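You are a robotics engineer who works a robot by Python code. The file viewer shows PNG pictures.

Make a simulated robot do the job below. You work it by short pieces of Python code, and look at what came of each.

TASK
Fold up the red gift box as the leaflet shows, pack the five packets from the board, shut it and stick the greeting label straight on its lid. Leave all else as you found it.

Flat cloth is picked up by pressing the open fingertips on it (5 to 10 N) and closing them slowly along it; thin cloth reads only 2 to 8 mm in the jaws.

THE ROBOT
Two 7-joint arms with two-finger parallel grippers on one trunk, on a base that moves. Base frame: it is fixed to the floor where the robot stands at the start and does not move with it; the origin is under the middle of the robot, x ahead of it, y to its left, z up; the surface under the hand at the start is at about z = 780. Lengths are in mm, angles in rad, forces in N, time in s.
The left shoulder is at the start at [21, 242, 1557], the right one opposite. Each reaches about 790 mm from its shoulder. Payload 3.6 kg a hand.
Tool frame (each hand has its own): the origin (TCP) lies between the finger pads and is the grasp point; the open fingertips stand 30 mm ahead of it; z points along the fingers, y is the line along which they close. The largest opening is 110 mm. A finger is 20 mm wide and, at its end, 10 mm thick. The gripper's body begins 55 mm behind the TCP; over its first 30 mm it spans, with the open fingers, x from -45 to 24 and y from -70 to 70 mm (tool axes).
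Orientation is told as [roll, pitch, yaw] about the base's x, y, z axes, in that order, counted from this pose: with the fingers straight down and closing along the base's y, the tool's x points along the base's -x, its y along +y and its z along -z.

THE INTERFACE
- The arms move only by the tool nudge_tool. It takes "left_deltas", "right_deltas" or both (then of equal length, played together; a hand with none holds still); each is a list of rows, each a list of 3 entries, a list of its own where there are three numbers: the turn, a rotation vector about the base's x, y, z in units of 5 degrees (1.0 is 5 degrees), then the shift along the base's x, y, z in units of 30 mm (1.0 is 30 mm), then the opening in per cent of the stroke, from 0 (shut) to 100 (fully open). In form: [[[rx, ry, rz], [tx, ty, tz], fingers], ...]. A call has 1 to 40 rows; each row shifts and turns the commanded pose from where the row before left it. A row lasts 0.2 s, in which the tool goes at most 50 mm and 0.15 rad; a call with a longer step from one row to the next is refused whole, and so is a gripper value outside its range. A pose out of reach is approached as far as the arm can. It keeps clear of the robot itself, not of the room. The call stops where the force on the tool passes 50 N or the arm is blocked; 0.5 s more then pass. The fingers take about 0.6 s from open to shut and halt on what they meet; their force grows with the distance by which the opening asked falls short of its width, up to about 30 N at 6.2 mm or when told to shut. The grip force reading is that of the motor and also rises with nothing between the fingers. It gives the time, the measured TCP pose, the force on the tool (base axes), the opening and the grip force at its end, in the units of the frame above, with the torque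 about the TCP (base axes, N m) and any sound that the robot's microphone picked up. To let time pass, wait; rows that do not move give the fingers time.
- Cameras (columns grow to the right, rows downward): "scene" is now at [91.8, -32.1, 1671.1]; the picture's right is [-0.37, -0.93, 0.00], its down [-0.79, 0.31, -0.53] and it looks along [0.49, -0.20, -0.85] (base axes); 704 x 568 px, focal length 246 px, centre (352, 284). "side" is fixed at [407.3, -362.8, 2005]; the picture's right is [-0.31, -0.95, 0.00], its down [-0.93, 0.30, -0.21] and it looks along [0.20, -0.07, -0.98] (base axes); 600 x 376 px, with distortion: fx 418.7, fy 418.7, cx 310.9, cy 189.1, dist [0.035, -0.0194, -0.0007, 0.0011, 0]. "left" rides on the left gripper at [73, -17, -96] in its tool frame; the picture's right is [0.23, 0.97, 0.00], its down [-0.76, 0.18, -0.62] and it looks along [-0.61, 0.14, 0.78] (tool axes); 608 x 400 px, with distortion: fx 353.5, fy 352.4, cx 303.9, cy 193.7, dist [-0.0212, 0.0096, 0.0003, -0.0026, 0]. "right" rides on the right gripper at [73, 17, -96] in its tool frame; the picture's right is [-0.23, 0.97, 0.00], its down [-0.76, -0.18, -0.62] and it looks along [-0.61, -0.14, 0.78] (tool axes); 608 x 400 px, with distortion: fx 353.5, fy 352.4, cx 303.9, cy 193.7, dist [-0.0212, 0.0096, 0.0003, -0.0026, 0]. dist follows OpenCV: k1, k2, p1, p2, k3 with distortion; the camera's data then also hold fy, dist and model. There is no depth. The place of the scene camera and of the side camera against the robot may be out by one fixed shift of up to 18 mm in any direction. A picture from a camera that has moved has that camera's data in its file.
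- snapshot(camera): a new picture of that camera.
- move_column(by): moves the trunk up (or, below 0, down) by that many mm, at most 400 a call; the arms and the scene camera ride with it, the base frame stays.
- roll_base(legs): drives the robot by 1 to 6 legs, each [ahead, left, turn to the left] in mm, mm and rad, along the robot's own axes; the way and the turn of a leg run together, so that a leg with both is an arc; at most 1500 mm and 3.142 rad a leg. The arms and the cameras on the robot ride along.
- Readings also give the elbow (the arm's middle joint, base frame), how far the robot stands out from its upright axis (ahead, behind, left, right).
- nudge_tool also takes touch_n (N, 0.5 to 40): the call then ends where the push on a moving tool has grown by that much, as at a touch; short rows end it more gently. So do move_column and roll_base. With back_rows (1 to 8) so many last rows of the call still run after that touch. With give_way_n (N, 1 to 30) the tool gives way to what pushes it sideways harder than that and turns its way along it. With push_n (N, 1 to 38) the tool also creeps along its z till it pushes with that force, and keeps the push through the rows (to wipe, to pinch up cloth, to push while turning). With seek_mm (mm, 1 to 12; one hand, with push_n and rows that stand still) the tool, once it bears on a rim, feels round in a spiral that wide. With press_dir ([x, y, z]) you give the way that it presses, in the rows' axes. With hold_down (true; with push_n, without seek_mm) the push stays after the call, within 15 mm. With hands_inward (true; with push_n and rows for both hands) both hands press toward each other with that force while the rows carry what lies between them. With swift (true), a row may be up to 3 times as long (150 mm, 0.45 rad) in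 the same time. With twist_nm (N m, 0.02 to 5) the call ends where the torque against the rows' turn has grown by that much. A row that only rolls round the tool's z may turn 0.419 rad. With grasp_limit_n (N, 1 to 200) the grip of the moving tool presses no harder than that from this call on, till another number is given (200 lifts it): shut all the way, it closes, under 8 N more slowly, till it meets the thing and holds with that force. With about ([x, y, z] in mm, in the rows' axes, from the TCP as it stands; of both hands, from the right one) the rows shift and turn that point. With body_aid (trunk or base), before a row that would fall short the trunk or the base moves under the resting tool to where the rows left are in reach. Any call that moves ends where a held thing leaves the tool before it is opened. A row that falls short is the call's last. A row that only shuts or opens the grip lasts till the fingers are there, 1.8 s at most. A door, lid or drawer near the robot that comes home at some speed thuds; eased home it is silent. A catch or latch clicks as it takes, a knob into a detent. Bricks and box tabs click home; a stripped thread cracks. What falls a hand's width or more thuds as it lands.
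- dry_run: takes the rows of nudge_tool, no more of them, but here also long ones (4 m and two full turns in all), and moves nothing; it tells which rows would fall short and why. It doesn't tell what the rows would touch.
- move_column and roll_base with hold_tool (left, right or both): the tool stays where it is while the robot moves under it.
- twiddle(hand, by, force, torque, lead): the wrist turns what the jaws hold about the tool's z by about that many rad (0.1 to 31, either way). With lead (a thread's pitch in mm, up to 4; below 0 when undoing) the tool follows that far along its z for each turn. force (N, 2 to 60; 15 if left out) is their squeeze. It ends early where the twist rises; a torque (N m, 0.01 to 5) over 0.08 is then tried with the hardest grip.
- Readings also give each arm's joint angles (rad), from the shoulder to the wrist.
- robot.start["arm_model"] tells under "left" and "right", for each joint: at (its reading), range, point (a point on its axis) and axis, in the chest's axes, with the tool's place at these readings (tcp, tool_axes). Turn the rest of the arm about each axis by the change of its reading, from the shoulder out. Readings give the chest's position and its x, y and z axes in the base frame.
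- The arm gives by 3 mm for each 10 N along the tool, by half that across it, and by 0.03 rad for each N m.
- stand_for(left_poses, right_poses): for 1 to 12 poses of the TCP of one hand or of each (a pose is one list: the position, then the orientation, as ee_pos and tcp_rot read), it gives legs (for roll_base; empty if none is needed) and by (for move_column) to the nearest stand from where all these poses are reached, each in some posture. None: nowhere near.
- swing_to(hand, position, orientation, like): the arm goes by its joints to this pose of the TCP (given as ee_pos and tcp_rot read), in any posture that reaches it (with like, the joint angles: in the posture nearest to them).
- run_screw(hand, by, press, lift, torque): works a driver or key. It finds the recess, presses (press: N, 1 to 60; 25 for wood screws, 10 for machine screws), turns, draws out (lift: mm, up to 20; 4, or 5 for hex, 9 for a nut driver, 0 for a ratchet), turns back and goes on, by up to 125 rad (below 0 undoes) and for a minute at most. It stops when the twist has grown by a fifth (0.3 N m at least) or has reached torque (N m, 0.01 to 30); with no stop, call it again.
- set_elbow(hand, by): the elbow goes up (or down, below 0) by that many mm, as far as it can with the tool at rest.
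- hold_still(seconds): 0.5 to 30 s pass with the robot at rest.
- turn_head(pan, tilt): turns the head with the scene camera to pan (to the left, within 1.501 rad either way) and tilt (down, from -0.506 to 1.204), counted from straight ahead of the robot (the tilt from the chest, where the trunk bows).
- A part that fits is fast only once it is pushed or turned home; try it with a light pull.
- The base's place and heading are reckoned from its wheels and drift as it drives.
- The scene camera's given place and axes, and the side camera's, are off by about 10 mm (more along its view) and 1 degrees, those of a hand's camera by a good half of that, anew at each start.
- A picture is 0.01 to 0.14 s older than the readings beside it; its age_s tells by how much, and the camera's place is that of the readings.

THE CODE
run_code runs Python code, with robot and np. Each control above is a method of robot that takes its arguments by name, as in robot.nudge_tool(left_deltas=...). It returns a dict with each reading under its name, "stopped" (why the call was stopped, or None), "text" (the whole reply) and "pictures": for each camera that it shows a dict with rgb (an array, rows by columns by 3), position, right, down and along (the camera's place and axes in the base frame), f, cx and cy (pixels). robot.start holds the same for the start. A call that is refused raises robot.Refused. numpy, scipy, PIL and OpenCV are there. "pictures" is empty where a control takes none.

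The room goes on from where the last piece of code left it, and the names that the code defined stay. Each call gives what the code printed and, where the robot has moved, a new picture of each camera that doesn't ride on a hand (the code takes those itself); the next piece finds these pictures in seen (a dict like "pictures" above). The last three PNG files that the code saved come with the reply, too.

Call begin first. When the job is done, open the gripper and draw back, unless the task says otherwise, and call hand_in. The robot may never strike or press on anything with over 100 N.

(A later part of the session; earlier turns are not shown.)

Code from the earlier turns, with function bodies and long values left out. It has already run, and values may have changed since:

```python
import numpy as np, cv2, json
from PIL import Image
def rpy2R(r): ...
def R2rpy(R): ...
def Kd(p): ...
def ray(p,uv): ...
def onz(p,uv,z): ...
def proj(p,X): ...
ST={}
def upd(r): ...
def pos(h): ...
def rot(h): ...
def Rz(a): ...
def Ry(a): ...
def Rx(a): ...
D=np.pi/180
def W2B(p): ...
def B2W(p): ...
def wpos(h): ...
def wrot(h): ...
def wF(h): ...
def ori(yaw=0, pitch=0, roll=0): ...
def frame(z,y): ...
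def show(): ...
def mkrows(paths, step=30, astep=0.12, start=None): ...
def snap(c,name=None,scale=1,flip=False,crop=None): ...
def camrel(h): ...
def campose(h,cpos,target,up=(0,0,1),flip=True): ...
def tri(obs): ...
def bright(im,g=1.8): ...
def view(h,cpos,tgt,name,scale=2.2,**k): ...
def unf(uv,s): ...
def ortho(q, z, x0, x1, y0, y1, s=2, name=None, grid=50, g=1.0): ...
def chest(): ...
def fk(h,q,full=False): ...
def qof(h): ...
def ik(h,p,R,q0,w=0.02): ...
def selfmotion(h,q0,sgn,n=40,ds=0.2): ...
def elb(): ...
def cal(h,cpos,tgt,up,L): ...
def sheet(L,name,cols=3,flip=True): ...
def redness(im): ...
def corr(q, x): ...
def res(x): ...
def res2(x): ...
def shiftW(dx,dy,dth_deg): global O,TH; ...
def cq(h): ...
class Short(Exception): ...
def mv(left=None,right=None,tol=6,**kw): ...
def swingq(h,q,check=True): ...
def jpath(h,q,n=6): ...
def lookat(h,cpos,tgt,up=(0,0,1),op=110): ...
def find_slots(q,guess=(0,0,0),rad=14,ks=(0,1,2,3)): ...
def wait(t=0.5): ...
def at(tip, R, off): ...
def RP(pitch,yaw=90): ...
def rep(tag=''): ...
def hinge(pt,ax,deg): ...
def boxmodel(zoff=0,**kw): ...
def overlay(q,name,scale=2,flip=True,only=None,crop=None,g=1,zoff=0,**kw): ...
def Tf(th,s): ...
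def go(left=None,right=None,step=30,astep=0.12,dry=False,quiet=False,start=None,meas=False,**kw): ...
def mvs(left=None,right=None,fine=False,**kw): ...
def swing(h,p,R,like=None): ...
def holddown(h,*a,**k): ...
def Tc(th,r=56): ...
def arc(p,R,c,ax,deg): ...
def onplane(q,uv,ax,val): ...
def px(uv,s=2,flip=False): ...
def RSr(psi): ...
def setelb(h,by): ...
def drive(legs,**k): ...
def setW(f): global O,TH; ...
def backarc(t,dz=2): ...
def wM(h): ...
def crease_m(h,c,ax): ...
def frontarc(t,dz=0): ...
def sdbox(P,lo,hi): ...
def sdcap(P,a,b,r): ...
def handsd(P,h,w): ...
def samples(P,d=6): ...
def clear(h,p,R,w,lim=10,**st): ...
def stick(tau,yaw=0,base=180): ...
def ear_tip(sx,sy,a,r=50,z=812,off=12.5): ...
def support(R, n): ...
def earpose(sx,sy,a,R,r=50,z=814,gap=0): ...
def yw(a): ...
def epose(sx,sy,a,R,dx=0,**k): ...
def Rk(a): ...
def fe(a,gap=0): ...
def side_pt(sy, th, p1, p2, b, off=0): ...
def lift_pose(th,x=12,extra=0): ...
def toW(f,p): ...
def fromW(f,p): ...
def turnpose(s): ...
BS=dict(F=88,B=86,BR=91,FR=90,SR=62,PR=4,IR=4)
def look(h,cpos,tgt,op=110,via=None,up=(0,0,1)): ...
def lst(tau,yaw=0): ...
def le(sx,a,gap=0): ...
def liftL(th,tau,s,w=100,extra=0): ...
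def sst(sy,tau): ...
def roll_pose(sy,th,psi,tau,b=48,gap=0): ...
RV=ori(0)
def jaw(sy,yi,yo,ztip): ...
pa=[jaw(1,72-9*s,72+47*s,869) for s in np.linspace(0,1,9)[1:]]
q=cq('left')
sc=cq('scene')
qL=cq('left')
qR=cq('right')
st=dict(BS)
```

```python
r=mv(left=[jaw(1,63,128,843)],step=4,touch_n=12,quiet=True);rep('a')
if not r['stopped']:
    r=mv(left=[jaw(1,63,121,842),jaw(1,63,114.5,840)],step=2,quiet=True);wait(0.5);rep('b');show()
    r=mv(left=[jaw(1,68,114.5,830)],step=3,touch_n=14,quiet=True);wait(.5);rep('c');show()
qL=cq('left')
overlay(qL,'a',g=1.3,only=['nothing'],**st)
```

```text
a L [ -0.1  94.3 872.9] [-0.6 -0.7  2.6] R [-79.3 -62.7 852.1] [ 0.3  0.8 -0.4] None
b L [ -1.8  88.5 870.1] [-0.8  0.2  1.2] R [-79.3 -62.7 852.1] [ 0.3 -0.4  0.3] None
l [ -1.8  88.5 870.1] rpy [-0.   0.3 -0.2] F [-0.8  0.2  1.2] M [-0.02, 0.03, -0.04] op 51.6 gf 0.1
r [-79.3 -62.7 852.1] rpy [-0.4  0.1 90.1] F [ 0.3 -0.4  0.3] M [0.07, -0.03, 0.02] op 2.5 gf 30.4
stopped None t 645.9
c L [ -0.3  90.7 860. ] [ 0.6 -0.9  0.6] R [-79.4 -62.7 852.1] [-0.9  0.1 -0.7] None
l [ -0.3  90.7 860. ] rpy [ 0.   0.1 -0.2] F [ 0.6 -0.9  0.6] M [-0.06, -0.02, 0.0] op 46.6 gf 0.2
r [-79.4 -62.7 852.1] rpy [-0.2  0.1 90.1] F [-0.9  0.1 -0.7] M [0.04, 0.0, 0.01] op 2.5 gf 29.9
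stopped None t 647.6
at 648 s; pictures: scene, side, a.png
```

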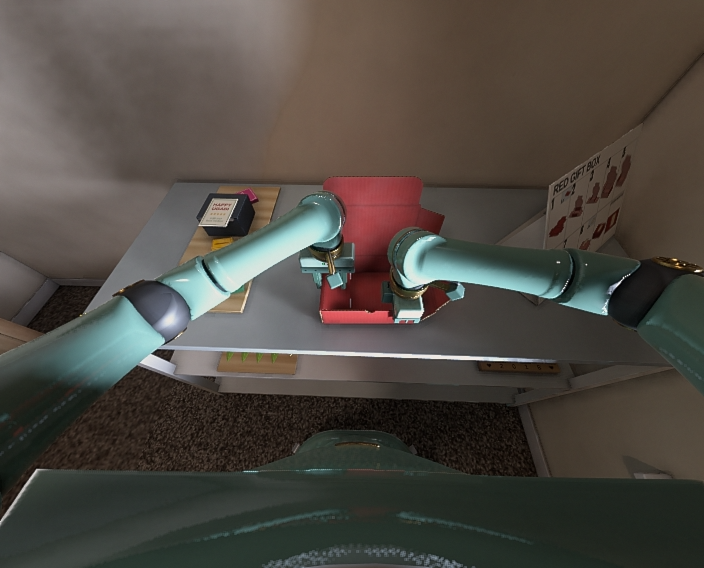

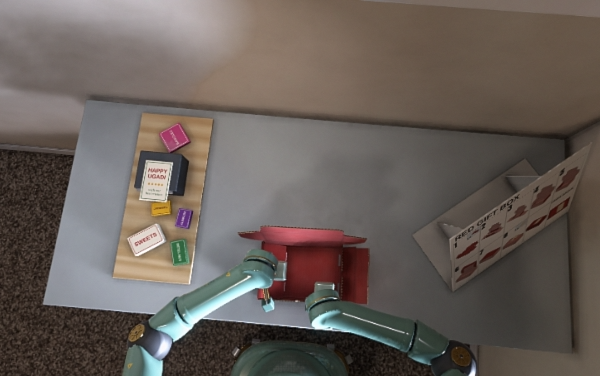

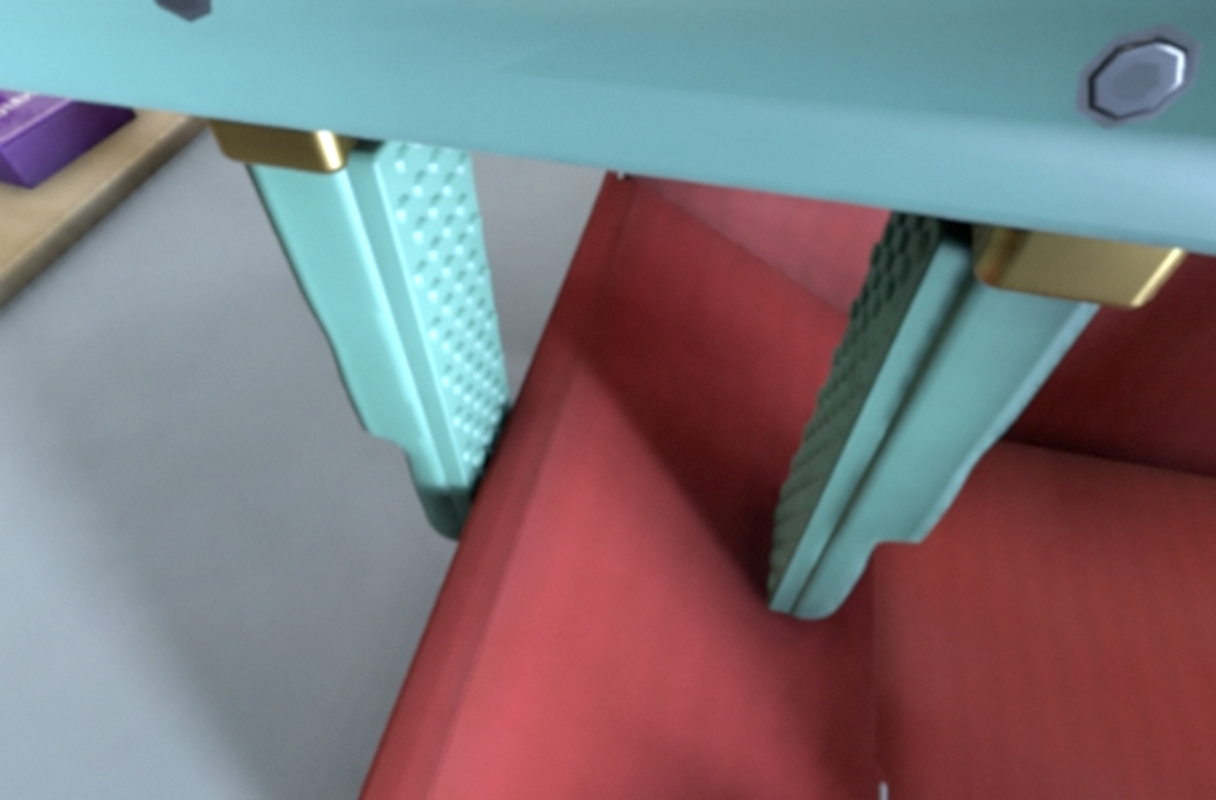

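```python
for yi,z in((75,818),(85,810),(94,806)):
    r=mv(left=[jaw(1,yi,114.5,z)],step=3,touch_n=14,quiet=True);wait(.6);rep(str(yi));show()
    if r['stopped']: break
qL=cq('left')
overlay(qL,'a',g=1.3,only=['nothing'],**st)
```

```text
75 L [  0.   94.3 849.2] [ 1.  -1.7  3. ] R [-79.4 -62.6 852.1] [0.2 0.9 0.4] None
l [  0.   94.3 849.2] rpy [-0.2  0.1 -0.2] F [ 1.  -1.7  3. ] M [-0.11, 0.04, -0.03] op 39.5 gf 1.0
r [-79.4 -62.6 852.1] rpy [-0.5  0.2 90.1] F [0.2 0.9 0.4] M [0.1, -0.05, 0.02] op 2.5 gf 29.5
stopped None t 649.7
85 L [ -0.4  99.6 840.5] [-1.8 -0.8  1.8] R [-79.3 -62.4 852.1] [-0.2  0.8  0. ] None
l [ -0.4  99.6 840.5] rpy [-0.2  0.2 -0.2] F [-1.8 -0.8  1.8] M [-0.02, 0.01, -0.04] op 29.9 gf 0.8
r [-79.3 -62.4 852.1] rpy [-0.5  0.2 90.1] F [-0.2  0.8  0. ] M [0.02, -0.01, 0.0] op 2.5 gf 30.4
stopped None t 652.0
at 652 s; pictures: scene, side, a.png
```

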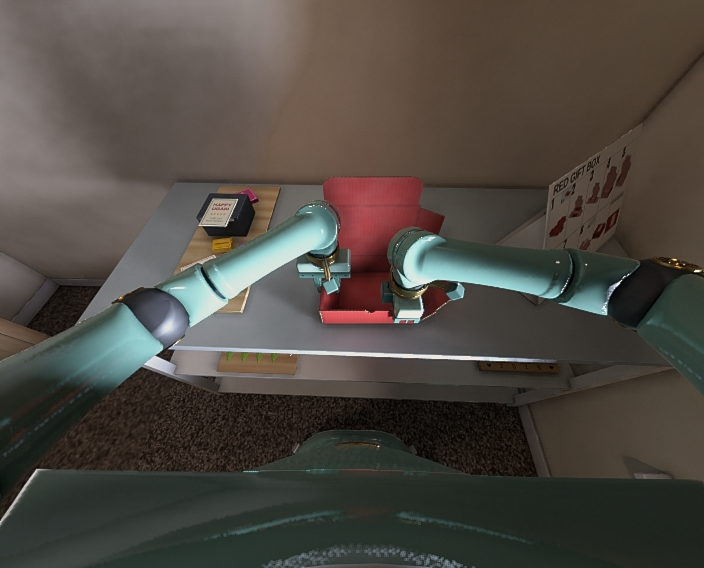

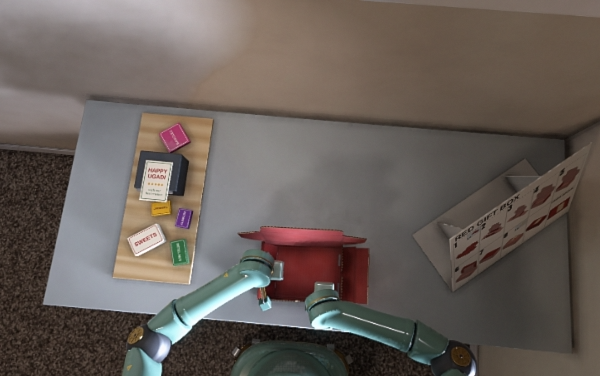

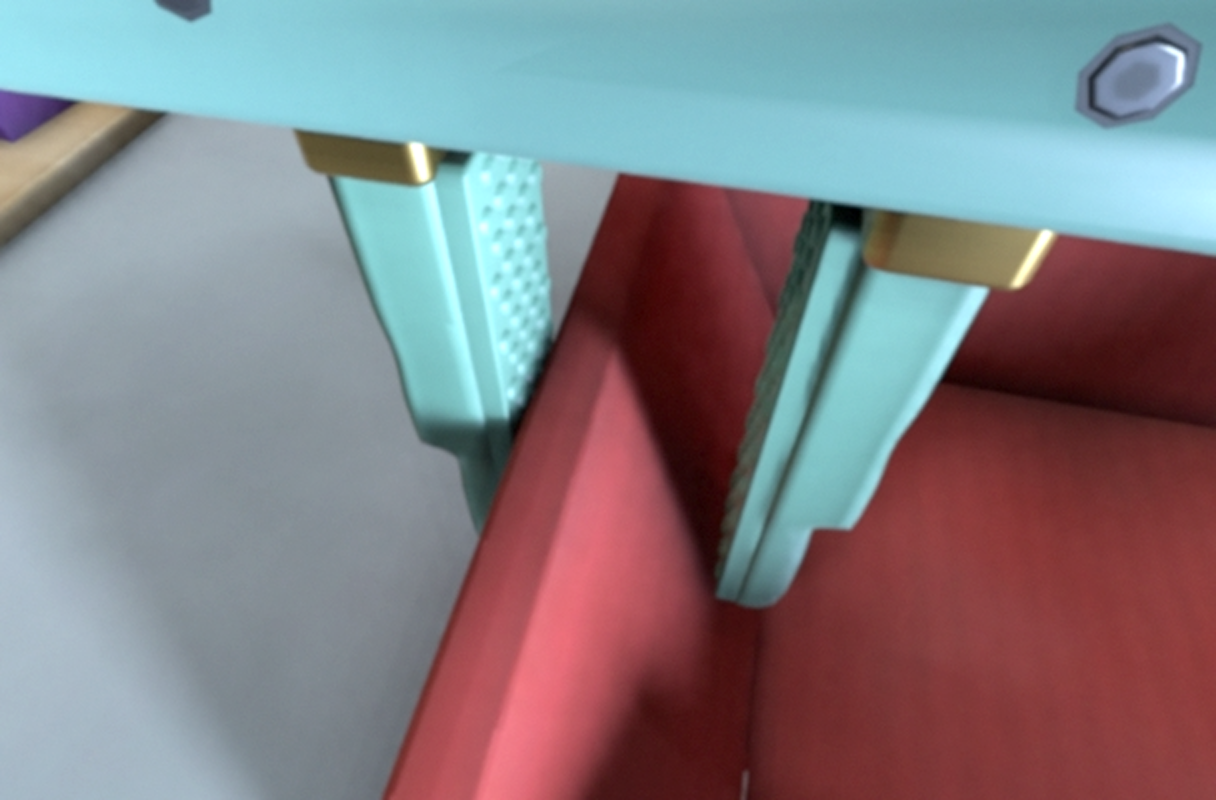

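```python
def ex(r): return [l for l in r['text'].split('\n') if any(k in l for k in('stopped','sound','click','heard','thud'))]
for yi,z in((92,806),(97,805),(100.5,805)):
    r=mv(left=[jaw(1,yi,114.5,z)],step=3,quiet=True,grasp_limit_n=16) if False else go(left=[jaw(1,yi,114.5,z)],step=3,quiet=True,grasp_limit_n=16)
    print(ex(r));wait(.6);show()
qL=cq('left')
overlay(qL,'a',g=1.3,only=['nothing'],**st)
```

```text
[]
l [ -0.2 102.8 840.2] rpy [-0.7 -0.5  0. ] F [-1.   1.4  9. ] M [-0.52, 0.04, -0.12] op 20.8 gf 23.6
r [-79.5 -62.8 852.1] rpy [-0.5  0.3 90.1] F [ 0.9 -0.1  0.7] M [-0.06, 0.0, -0.05] op 2.5 gf 29.6
stopped None t 653.3
[]
l [ -0.2 103.1 840.2] rpy [-0.7 -0.5  0. ] F [-0.3 -2.6 10.7] M [-0.5, -0.01, 0.01] op 21.3 gf 15.7
r [-79.7 -62.8 852.1] rpy [-0.5  0.3 90.1] F [ 0.9 -0.2 -0.9] M [0.0, -0.08, -0.03] op 2.5 gf 29.6
stopped None t 654.4
[]
l [ -0.5 103.5 841.2] rpy [-0.7 -0.3 -0. ] F [-3.2 -3.1 10.7] M [-0.46, 0.03, 0.02] op 21.0 gf 15.2
r [-79.9 -62.5 852.1] rpy [-0.5  0.3 90. ] F [0.9 1.9 0.2] M [-0.04, -0.03, -0.1] op 2.5 gf 29.9
stopped None t 655.3
at 655 s; pictures: scene, side, a.png
```

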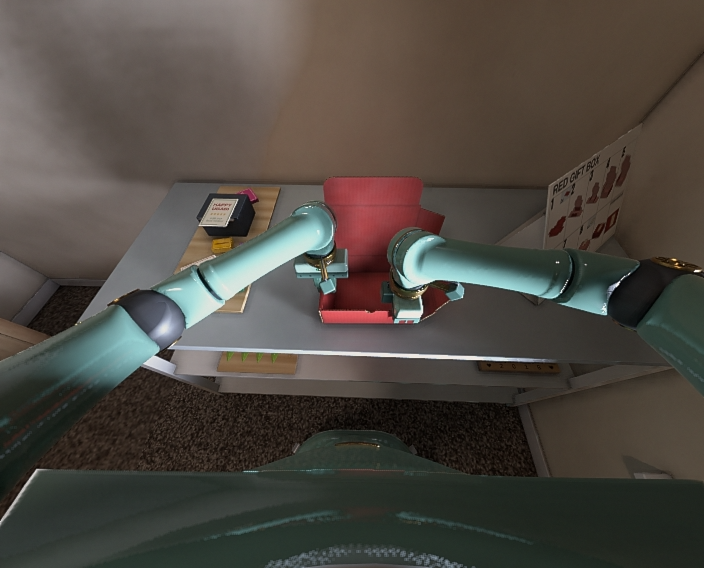

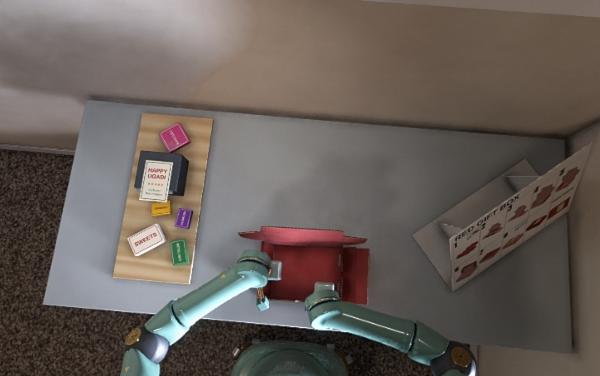

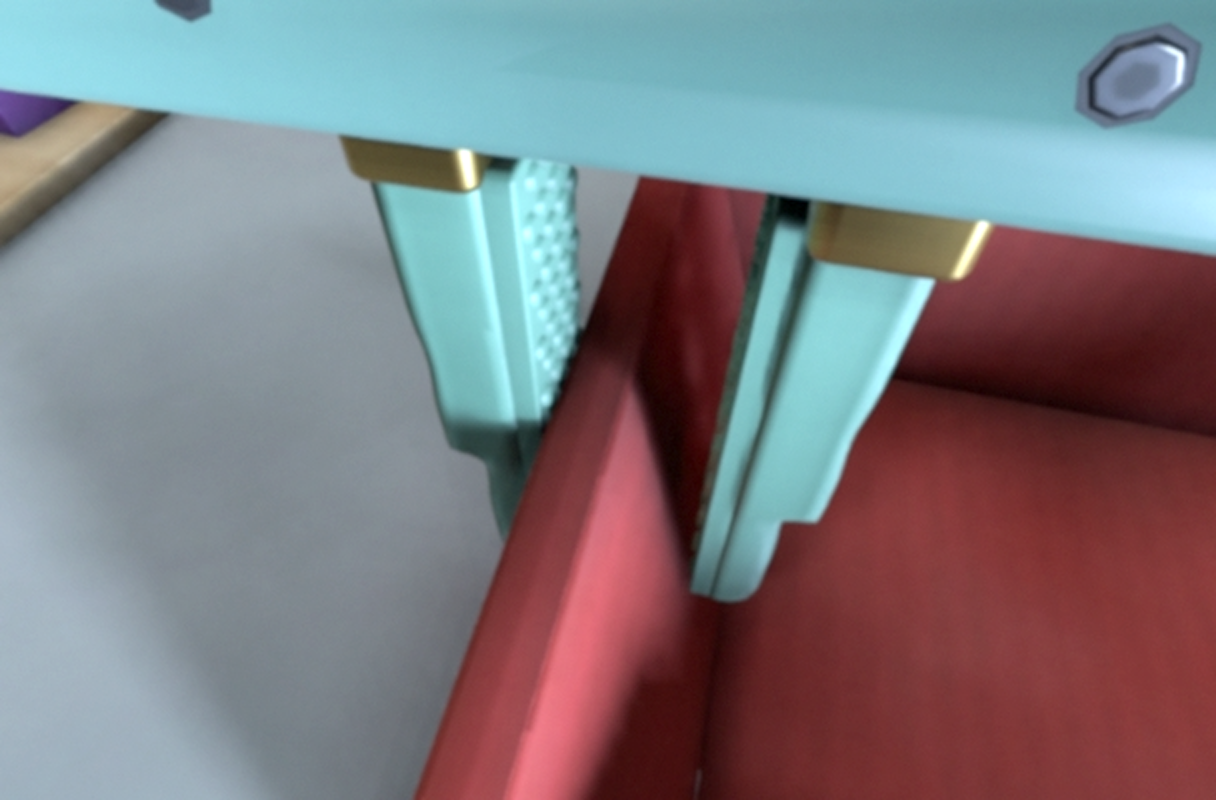

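```python
for dz in(0,2,4):
    r=go(left=[(np.array([0,104.,841.5+dz]),RV,14)],step=2,quiet=True,grasp_limit_n=16,meas=(dz==0))
    print(ex(r));wait(.6);show()
qL=cq('left')
overlay(qL,'a',g=1.5,only=['nothing'],**st)
```

```text
[]
l [ -0.2 104.  841.2] rpy [-0.7 -0.3 -0. ] F [-1.6 -6.8  7.7] M [-0.68, 0.03, 0.06] op 21.0 gf 15.0
r [-79.6 -61.2 851.6] rpy [-0.5  0.3 90. ] F [ 1.3  3.9 -0.5] M [-0.01, -0.06, -0.07] op 2.5 gf 30.2
stopped None t 656.4
[]
l [ -0.1 105.9 840.6] rpy [-0.7 -0.2  0.1] F [-1.6 -5.7  7.6] M [-0.64, 0.05, 0.11] op 21.0 gf 14.6
r [-79.3 -60.7 851.7] rpy [-0.4  0.1 90.2] F [-0.1  4.5 -0.1] M [0.0, -0.05, -0.05] op 2.5 gf 30.0
stopped None t 657.4
[]
l [ -0.4 105.9 841.1] rpy [-0.6 -0.1  0.2] F [-0.4 -4.   2.3] M [-0.63, 0.04, 0.1] op 20.8 gf 14.9
r [-79.3 -60.8 852.1] rpy [-0.3  0.  90.2] F [ 1.   3.7 -0.1] M [0.02, -0.03, -0.01] op 2.5 gf 29.4
stopped None t 658.7
at 659 s; pictures: scene, side, a.png
```

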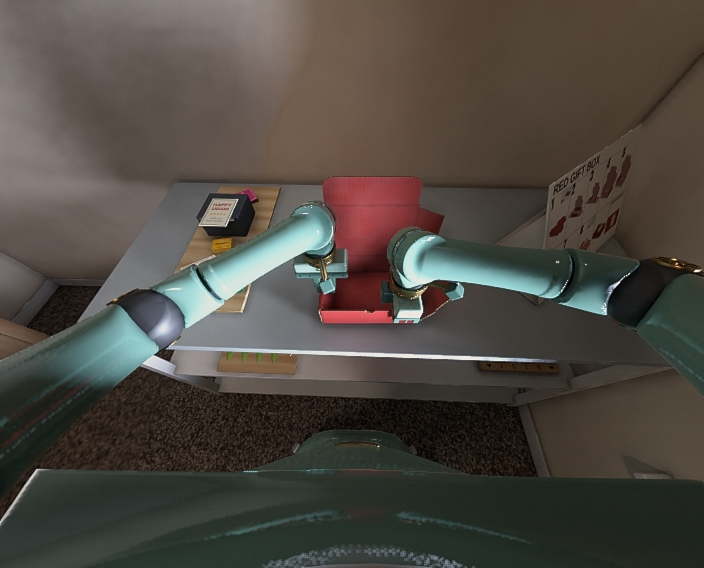

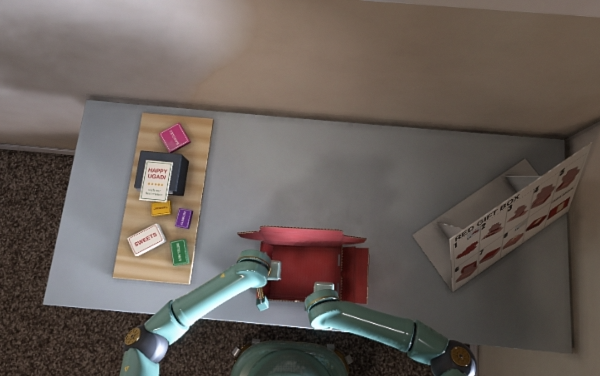

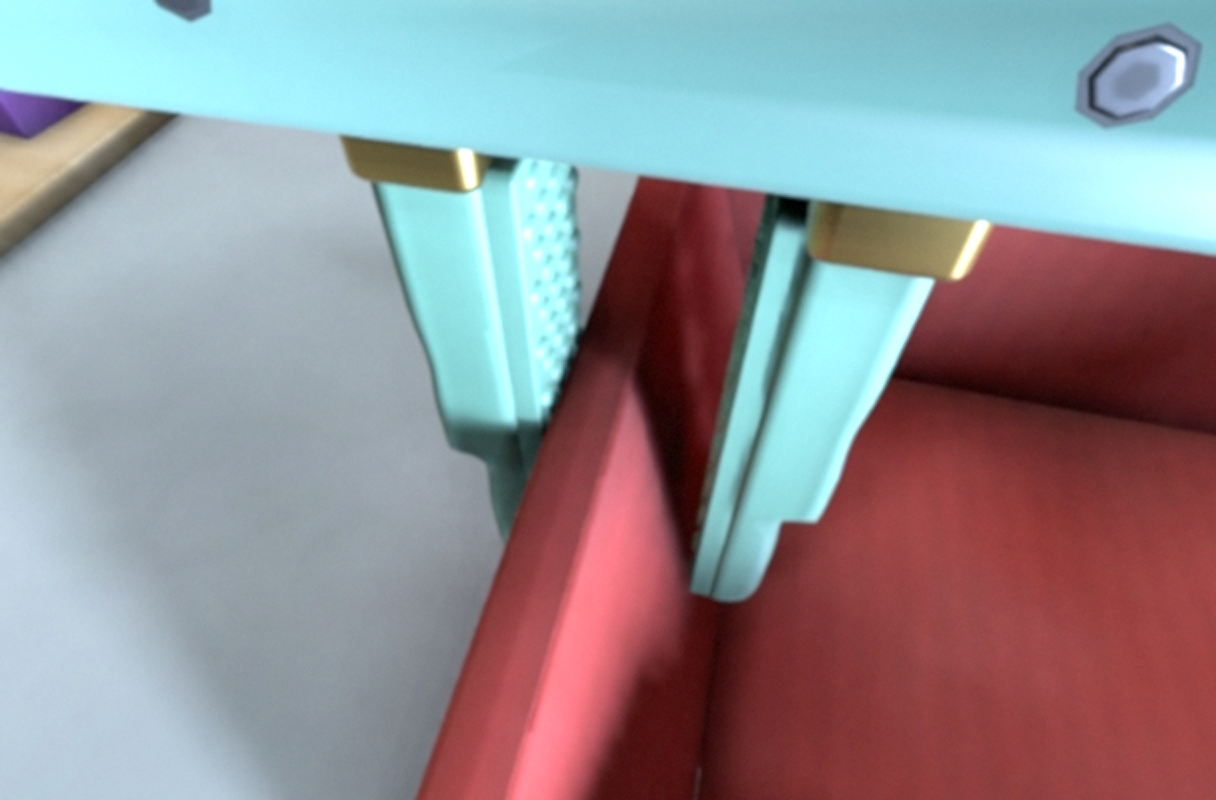

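```python
r=go(left=[(np.array([0,104.,842.5]),RV,14)],step=2,quiet=True,meas=True);wait(.5)
p=wpos('right');R=wrot('right')
go(right=[(p,R,24)],quiet=True,meas=True);wait(.6)
R1=Rx(25*D)@ori(90)
print(R1[:,2], clear('right',np.array([-15,-25,890.]),R1,100,**BS))
mvs(right=[(p+[0,0,50],R,24),(np.array([-15,-25,895.]),R1,100)],step=15)
elb()
qR=cq('right')
st=dict(BS);st.update(SL=90,PL=90,IL=73)
overlay(qR,'a',g=1.5,only=['nothing'],**st);overlay(qR,'b',g=1.5,**st)
```

```text
[ 0.   0.4 -0.9] ['fing-F 8']
l [ -0.2 106.8 843. ] rpy [0.5 0.2 0.2] F [-0.2 -1.2  1.9] M [-0.55, 0.08, -0.01] op 20.5 gf 14.4
r [-14.5 -23.1 894. ] rpy [  0.  -24.4  90. ] F [ 0.  -0.1  0.3] M [0.02, -0.02, -0.02] op 100.2 gf 0.0
stopped None t 663.8
left [0.94, 0.27, -1.08, 1.46, 1.53, -2.09, 1.69] [-179.3  331.5 1018.1]
right [1.08, 0.51, -1.22, 1.68, 1.71, -1.51, -0.11] [-181.1 -339.9 1061.3]
at 664 s; pictures: scene, side, a.png, b.png
```

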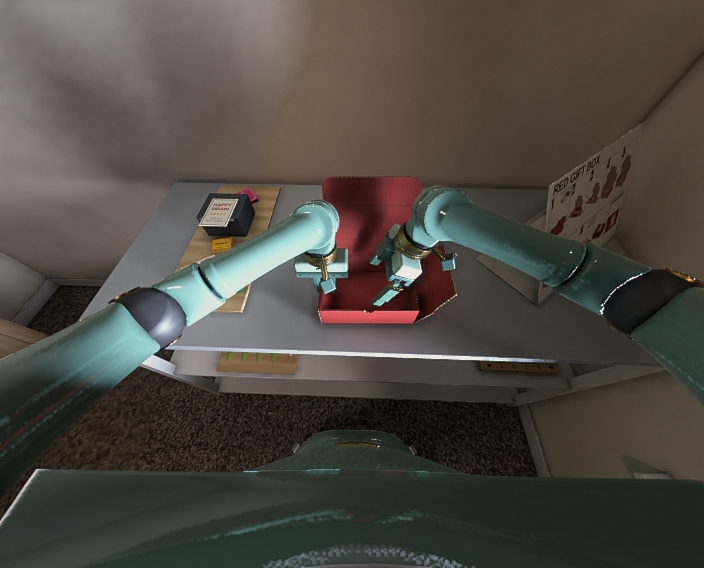

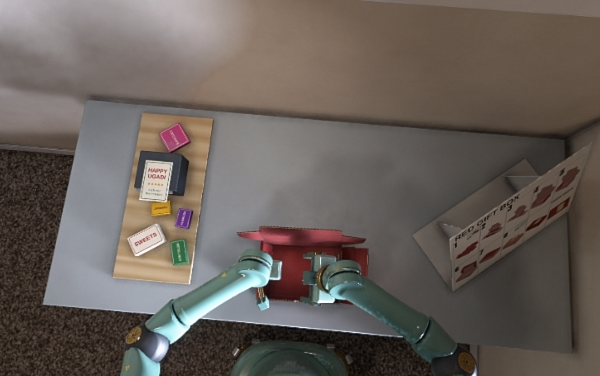

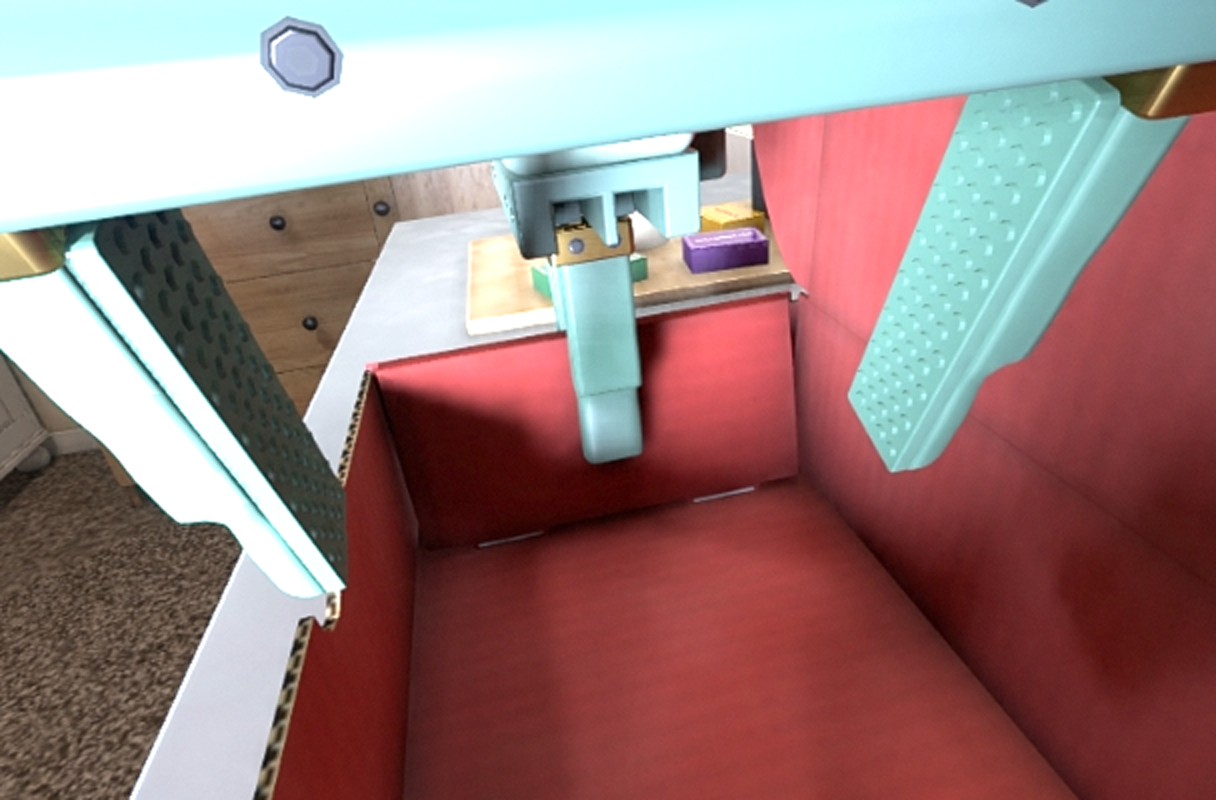

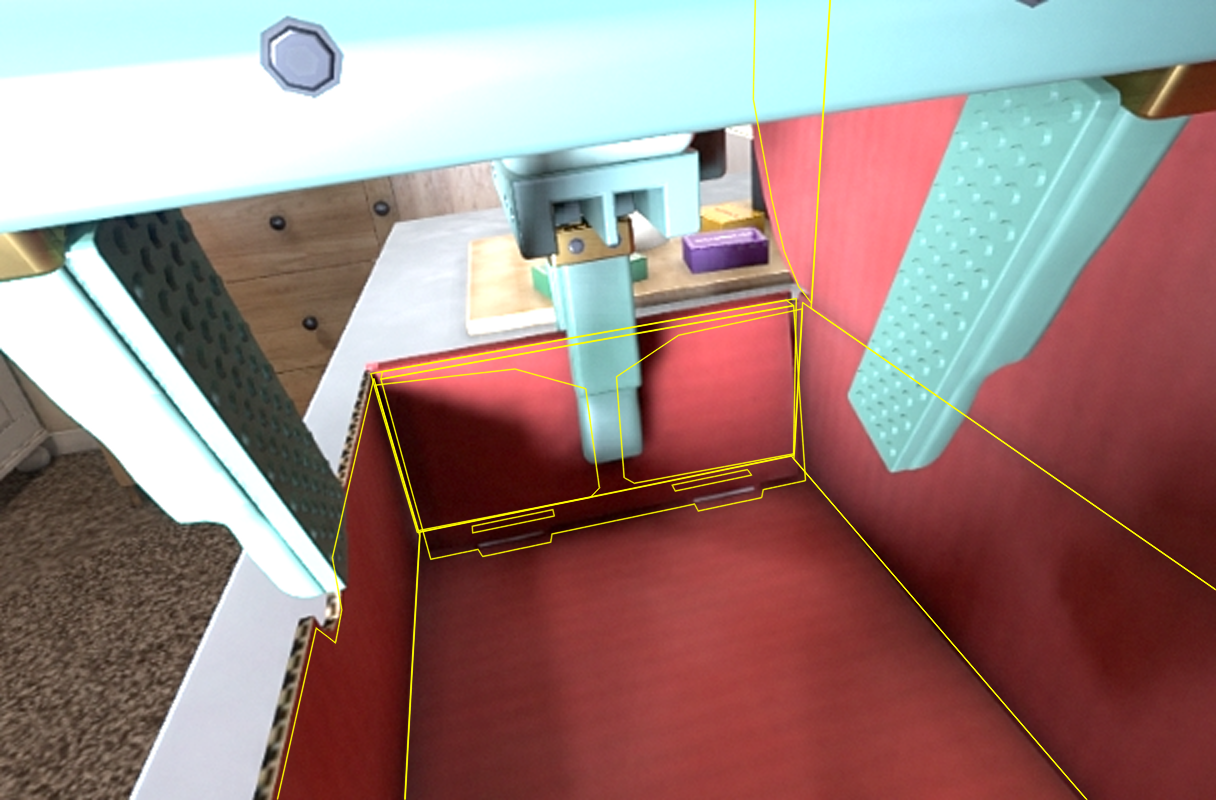

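```python
r=go(left=[jaw(1,87,117.5,812)],step=3,quiet=True,meas=True);print(ex(r));wait(.6);show()
r=go(left=[jaw(1,86,117.5,794)],step=3,quiet=True,touch_n=10);print(ex(r));wait(.6);show()
qR=cq('right');overlay(qR,'a',g=1.5,only=['nothing'],scale=4,crop=(190,100,440,290),**st)
if not r['stopped']:
  for yi in(92,97):
    r=go(left=[jaw(1,yi,117,795)],step=3,quiet=True,grasp_limit_n=26);print(ex(r));wait(.6);show()
qR=cq('right');overlay(qR,'b',g=1.5,only=['nothing'],scale=4,crop=(190,100,440,290),**st)
```

```text
[]
l [  1.5 100.  840. ] rpy [ 0.9  0.1 -0.2] F [-0.1  1.   0.2] M [0.03, -0.01, -0.01] op 30.9 gf 1.4
r [-14.4 -23.1 894. ] rpy [  0.  -24.4  90. ] F [ 0.3  0.2 -0.5] M [0.0, 0.02, 0.01] op 100.2 gf 0.1
stopped None t 665.1
[]
l [  0.   99.4 821.8] rpy [ 0.9  0.1 -0.2] F [-1.3  0.1  1.3] M [-0.02, 0.01, -0.01] op 30.9 gf 0.3
r [-14.5 -23.2 894. ] rpy [  0.  -24.4  90. ] F [ 1.3 -1.4  0.2] M [0.03, 0.0, 0.01] op 100.2 gf 0.0
stopped None t 667.7
[]
l [  1.  103.2 824.2] rpy [ 0.4  0.2 -0.5] F [0.3 0.6 1.8] M [-0.24, 0.07, -0.02] op 26.3 gf 4.0
r [-14.4 -23.1 894. ] rpy [  0.  -24.4  90. ] F [-0.3 -0.1  0.1] M [-0.03, 0.01, 0.01] op 100.2 gf 0.1
stopped None t 669.3
[]
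l [ -0.6 106.3 823.9] rpy [ 0.1  0.  -0.4] F [ 0.2 -1.   1.7] M [-0.47, 0.1, -0.02] op 22.7 gf 13.2
r [-14.5 -23.2 894. ] rpy [  0.  -24.4  90. ] F [-0.1 -0.6 -0.7] M [0.0, 0.04, -0.01] op 100.2 gf 0.1
stopped None t 670.6
at 671 s; pictures: scene, side, a.png, b.png
```

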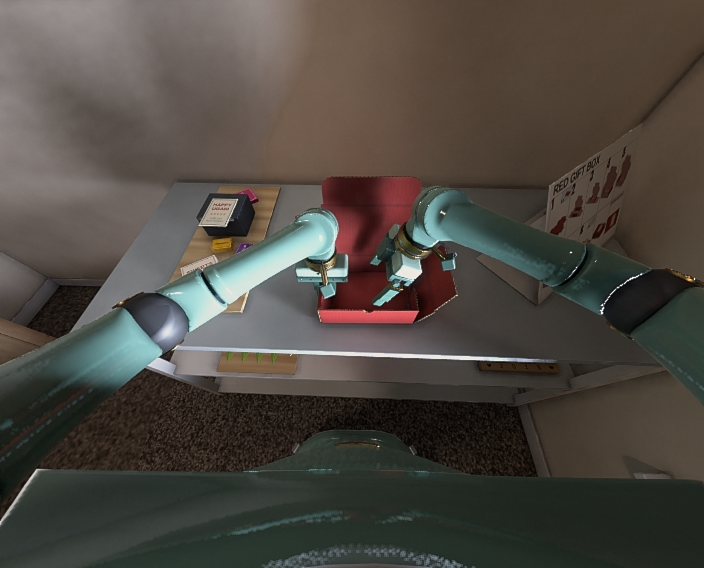

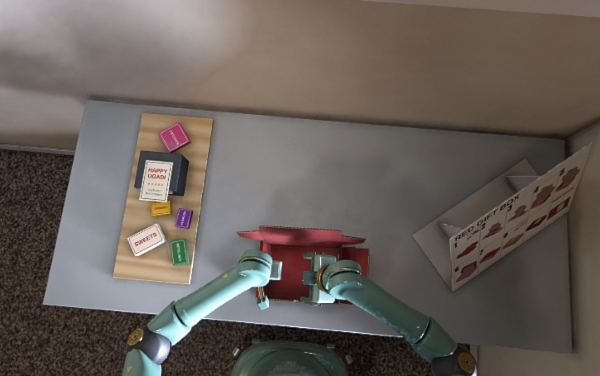

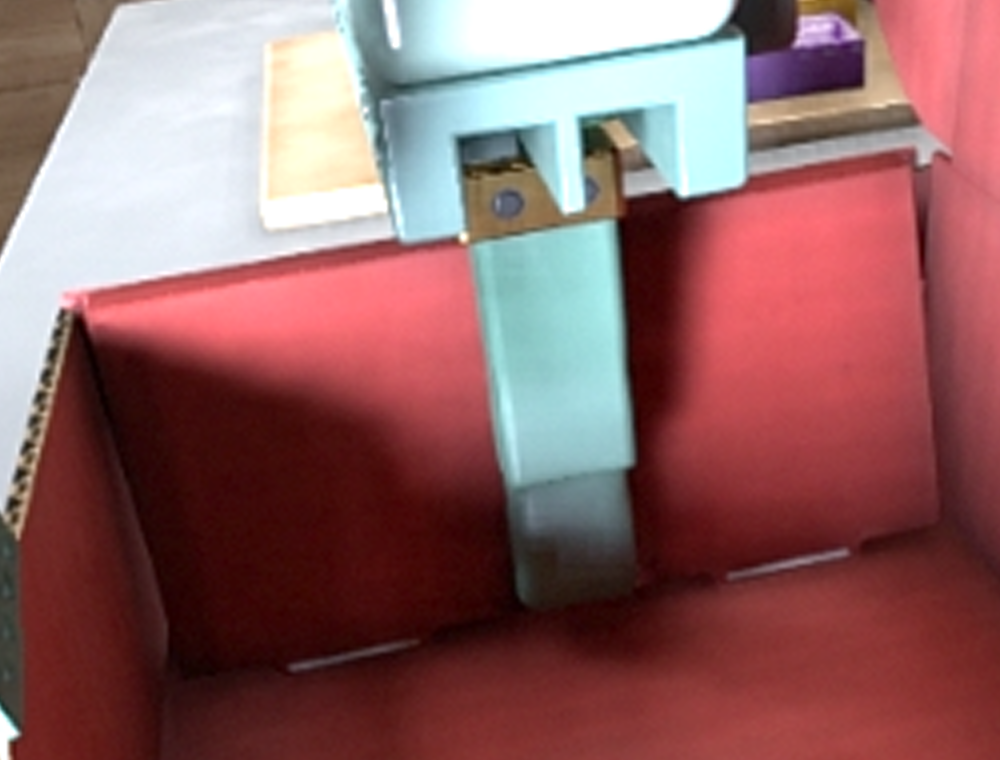

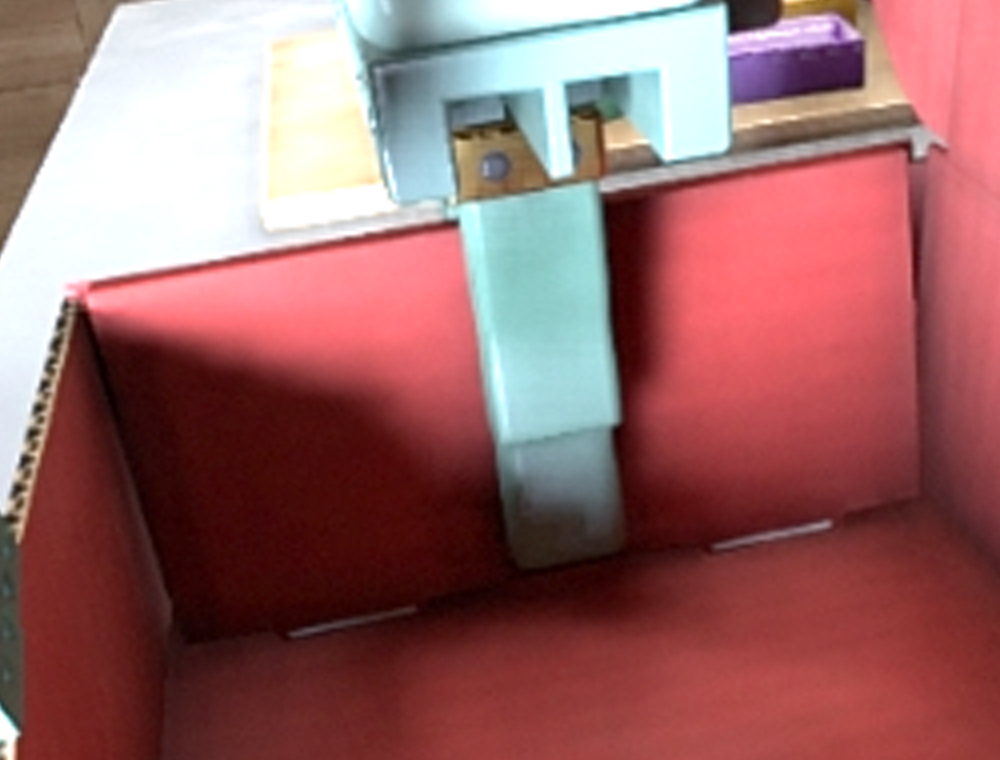

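```python
for yi in(102,106,111):
    w=117-yi
    r=go(left=[(np.array([0,117-max(w,9)/2,825]),RV,w)],step=2,quiet=True,grasp_limit_n=26);print(ex(r));r=wait(.6);show()
    print([l for l in ST['text'].split('\n') if 'sound' in l or 'click' in l])
qR=cq('right');overlay(qR,'b',g=1.5,only=['nothing'],scale=4,crop=(190,100,440,290),**st)
```

```text
[]
l [  2.  109.  824.7] rpy [ 0.   0.2 -0.2] F [-0.8 -0.2  2.1] M [-0.43, 0.12, -0.16] op 17.9 gf 14.7
r [-14.5 -23.  894. ] rpy [  0.  -24.4  90. ] F [-0.2  0.2 -0.9] M [-0.03, 0.0, 0.01] op 100.2 gf 0.0
stopped None t 672.2
Traceback (most recent call last):
  File "code105", line 4, in <module>
    print([l for l in ST['text'].split('\n') if 'sound' in l or 'click' in l])
                      ~~^^^^^^^^
KeyError: 'text'
at 672 s; pictures: scene, side
```

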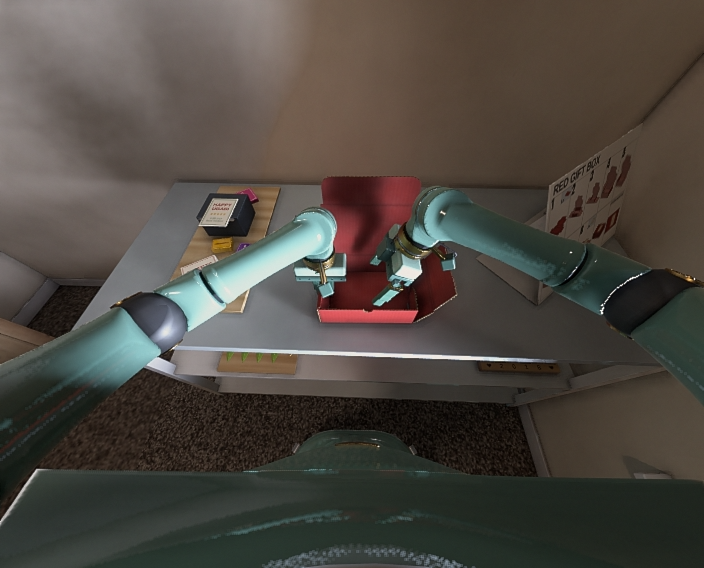

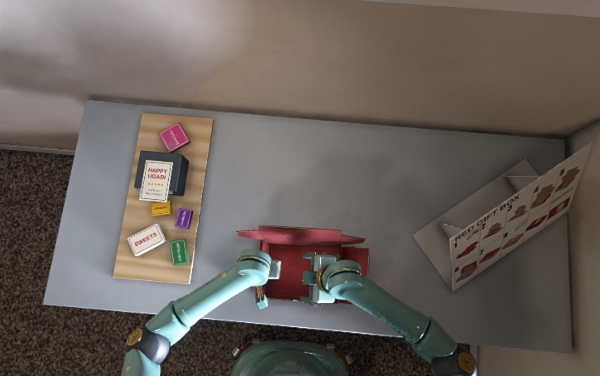

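```python
for yi in(106,111):
    w=117-yi
    r=go(left=[(np.array([0,117-max(w+2,9)/2,825]),RV,w)],step=2,quiet=True,grasp_limit_n=26);print(ex(r));r=wait(.6);show()
qR=cq('right');overlay(qR,'b',g=1.5,only=['nothing'],scale=4,crop=(190,100,440,290),**st)
```

```text
[]
l [  2.2 111.7 823.2] rpy [ 0.1  0.1 -0.2] F [-0.3  1.2  3.1] M [-0.51, 0.12, 0.02] op 14.4 gf 15.5
r [-14.5 -23.  894. ] rpy [  0.  -24.4  90. ] F [ 0.4 -0.7 -0.1] M [-0.01, 0.01, -0.01] op 100.2 gf 0.1
stopped None t 673.8
[]
l [  1.3 113.3 823.4] rpy [ 0.6  0.  -0.3] F [-0.9 -1.   1.9] M [-0.17, 0.04, -0.04] op 8.9 gf 18.9
r [-14.5 -23.2 894. ] rpy [  0.  -24.4  90. ] F [ 0.1 -0.3  0.2] M [0.02, 0.03, -0.02] op 100.2 gf 0.0
stopped None t 675.1
at 675 s; pictures: scene, side, b.png
```

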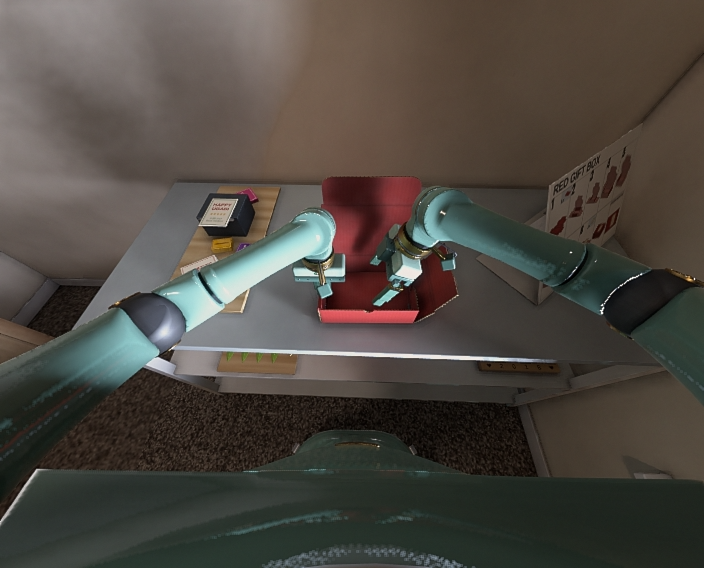

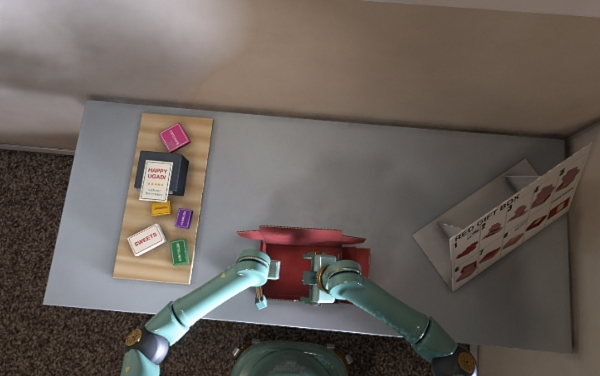

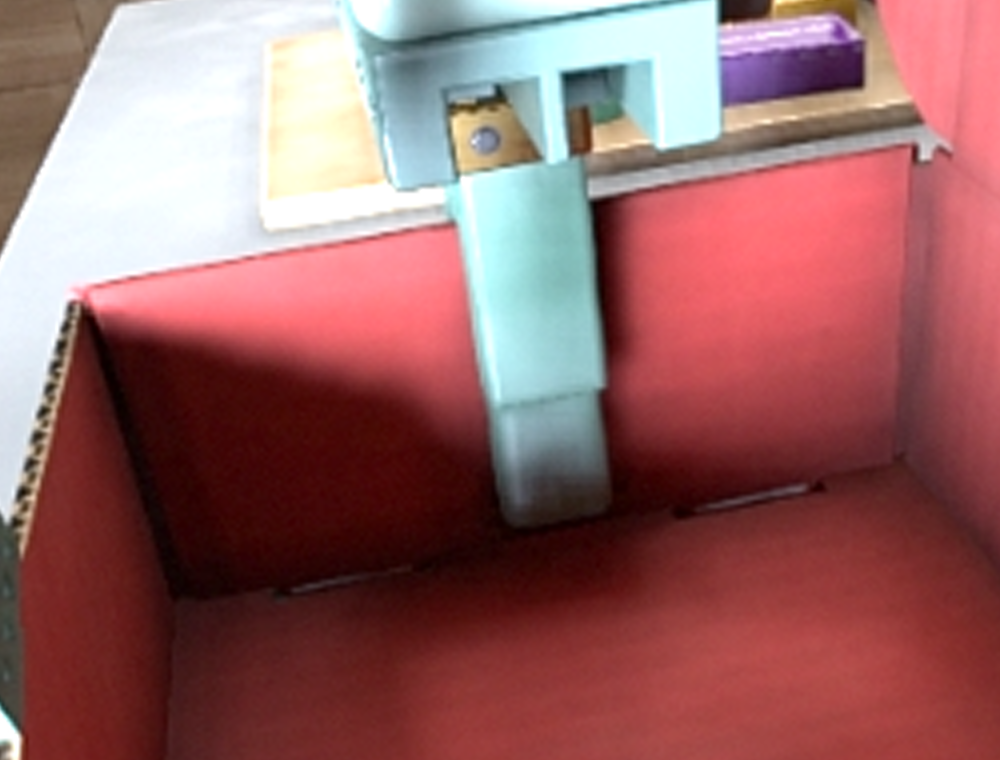

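```python
print(r['text'].split('\n')[-4:])
SOUND=[]
_upd0=upd
def upd(r):
    for l in r['text'].split('\n'):
        if any(k in l.lower() for k in('sound','click','thud','heard','crack')): print('>>>',l);SOUND.append(l)
    return _upd0(r)
p=wpos('left')
go(left=[(p,RV,0)],quiet=True,meas=True,grasp_limit_n=200);wait(.6);show()
go(left=[(p,RV,14)],quiet=True);wait(.6);show()
qR=cq('right');overlay(qR,'a',g=1.5,only=['nothing'],scale=4,crop=(190,100,440,290),**st)
go(left=[(p,RV,24)],quiet=True);wait(.6);show()
qR=cq('right');overlay(qR,'b',g=1.5,only=['nothing'],scale=4,crop=(190,100,440,290),**st)
```

```text
['chest position: [39.9, -155.1, 1220.6]', 'chest axes: [[0.9171, -0.3803, -0.1194], [0.383, 0.9237, 0.0001], [0.1103, -0.0458, 0.9928]]', 'head pan, tilt: [0.002, 0.998]', 'stops so far: 2']
l [  1.6 113.3 823.4] rpy [ 0.1 -0.1 -0. ] F [-0.2 -0.8  4. ] M [-0.04, 0.07, 0.0] op 8.9 gf 18.7
r [-14.8 -23.1 894.1] rpy [  0.  -24.4  90. ] F [-0.4 -0.1  0.1] M [0.02, 0.01, -0.01] op 100.2 gf 0.1
stopped None t 676.2
l [  0.5 112.2 823.4] rpy [ 0.1  0.  -0. ] F [ 0.4 -0.1  0.5] M [0.01, 0.03, -0.02] op 14.0 gf 0.1
r [-14.4 -23.1 894. ] rpy [  0.  -24.4  90. ] F [-0.3  0.1  0.2] M [0.01, 0.01, 0.01] op 100.2 gf 0.0
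stopped None t 677.9
l [  0.2 112.3 823.3] rpy [ 0.1  0.  -0. ] F [ 0.7  0.5 -0.3] M [-0.03, 0.02, -0.03] op 23.9 gf 0.1
r [-14.4 -23.1 894. ] rpy [  0.  -24.4  90. ] F [ 0.1 -0.7 -0.4] M [-0.01, -0.01, -0.02] op 100.2 gf 0.0
stopped None t 679.1
at 679 s; pictures: scene, side, a.png, b.png
```

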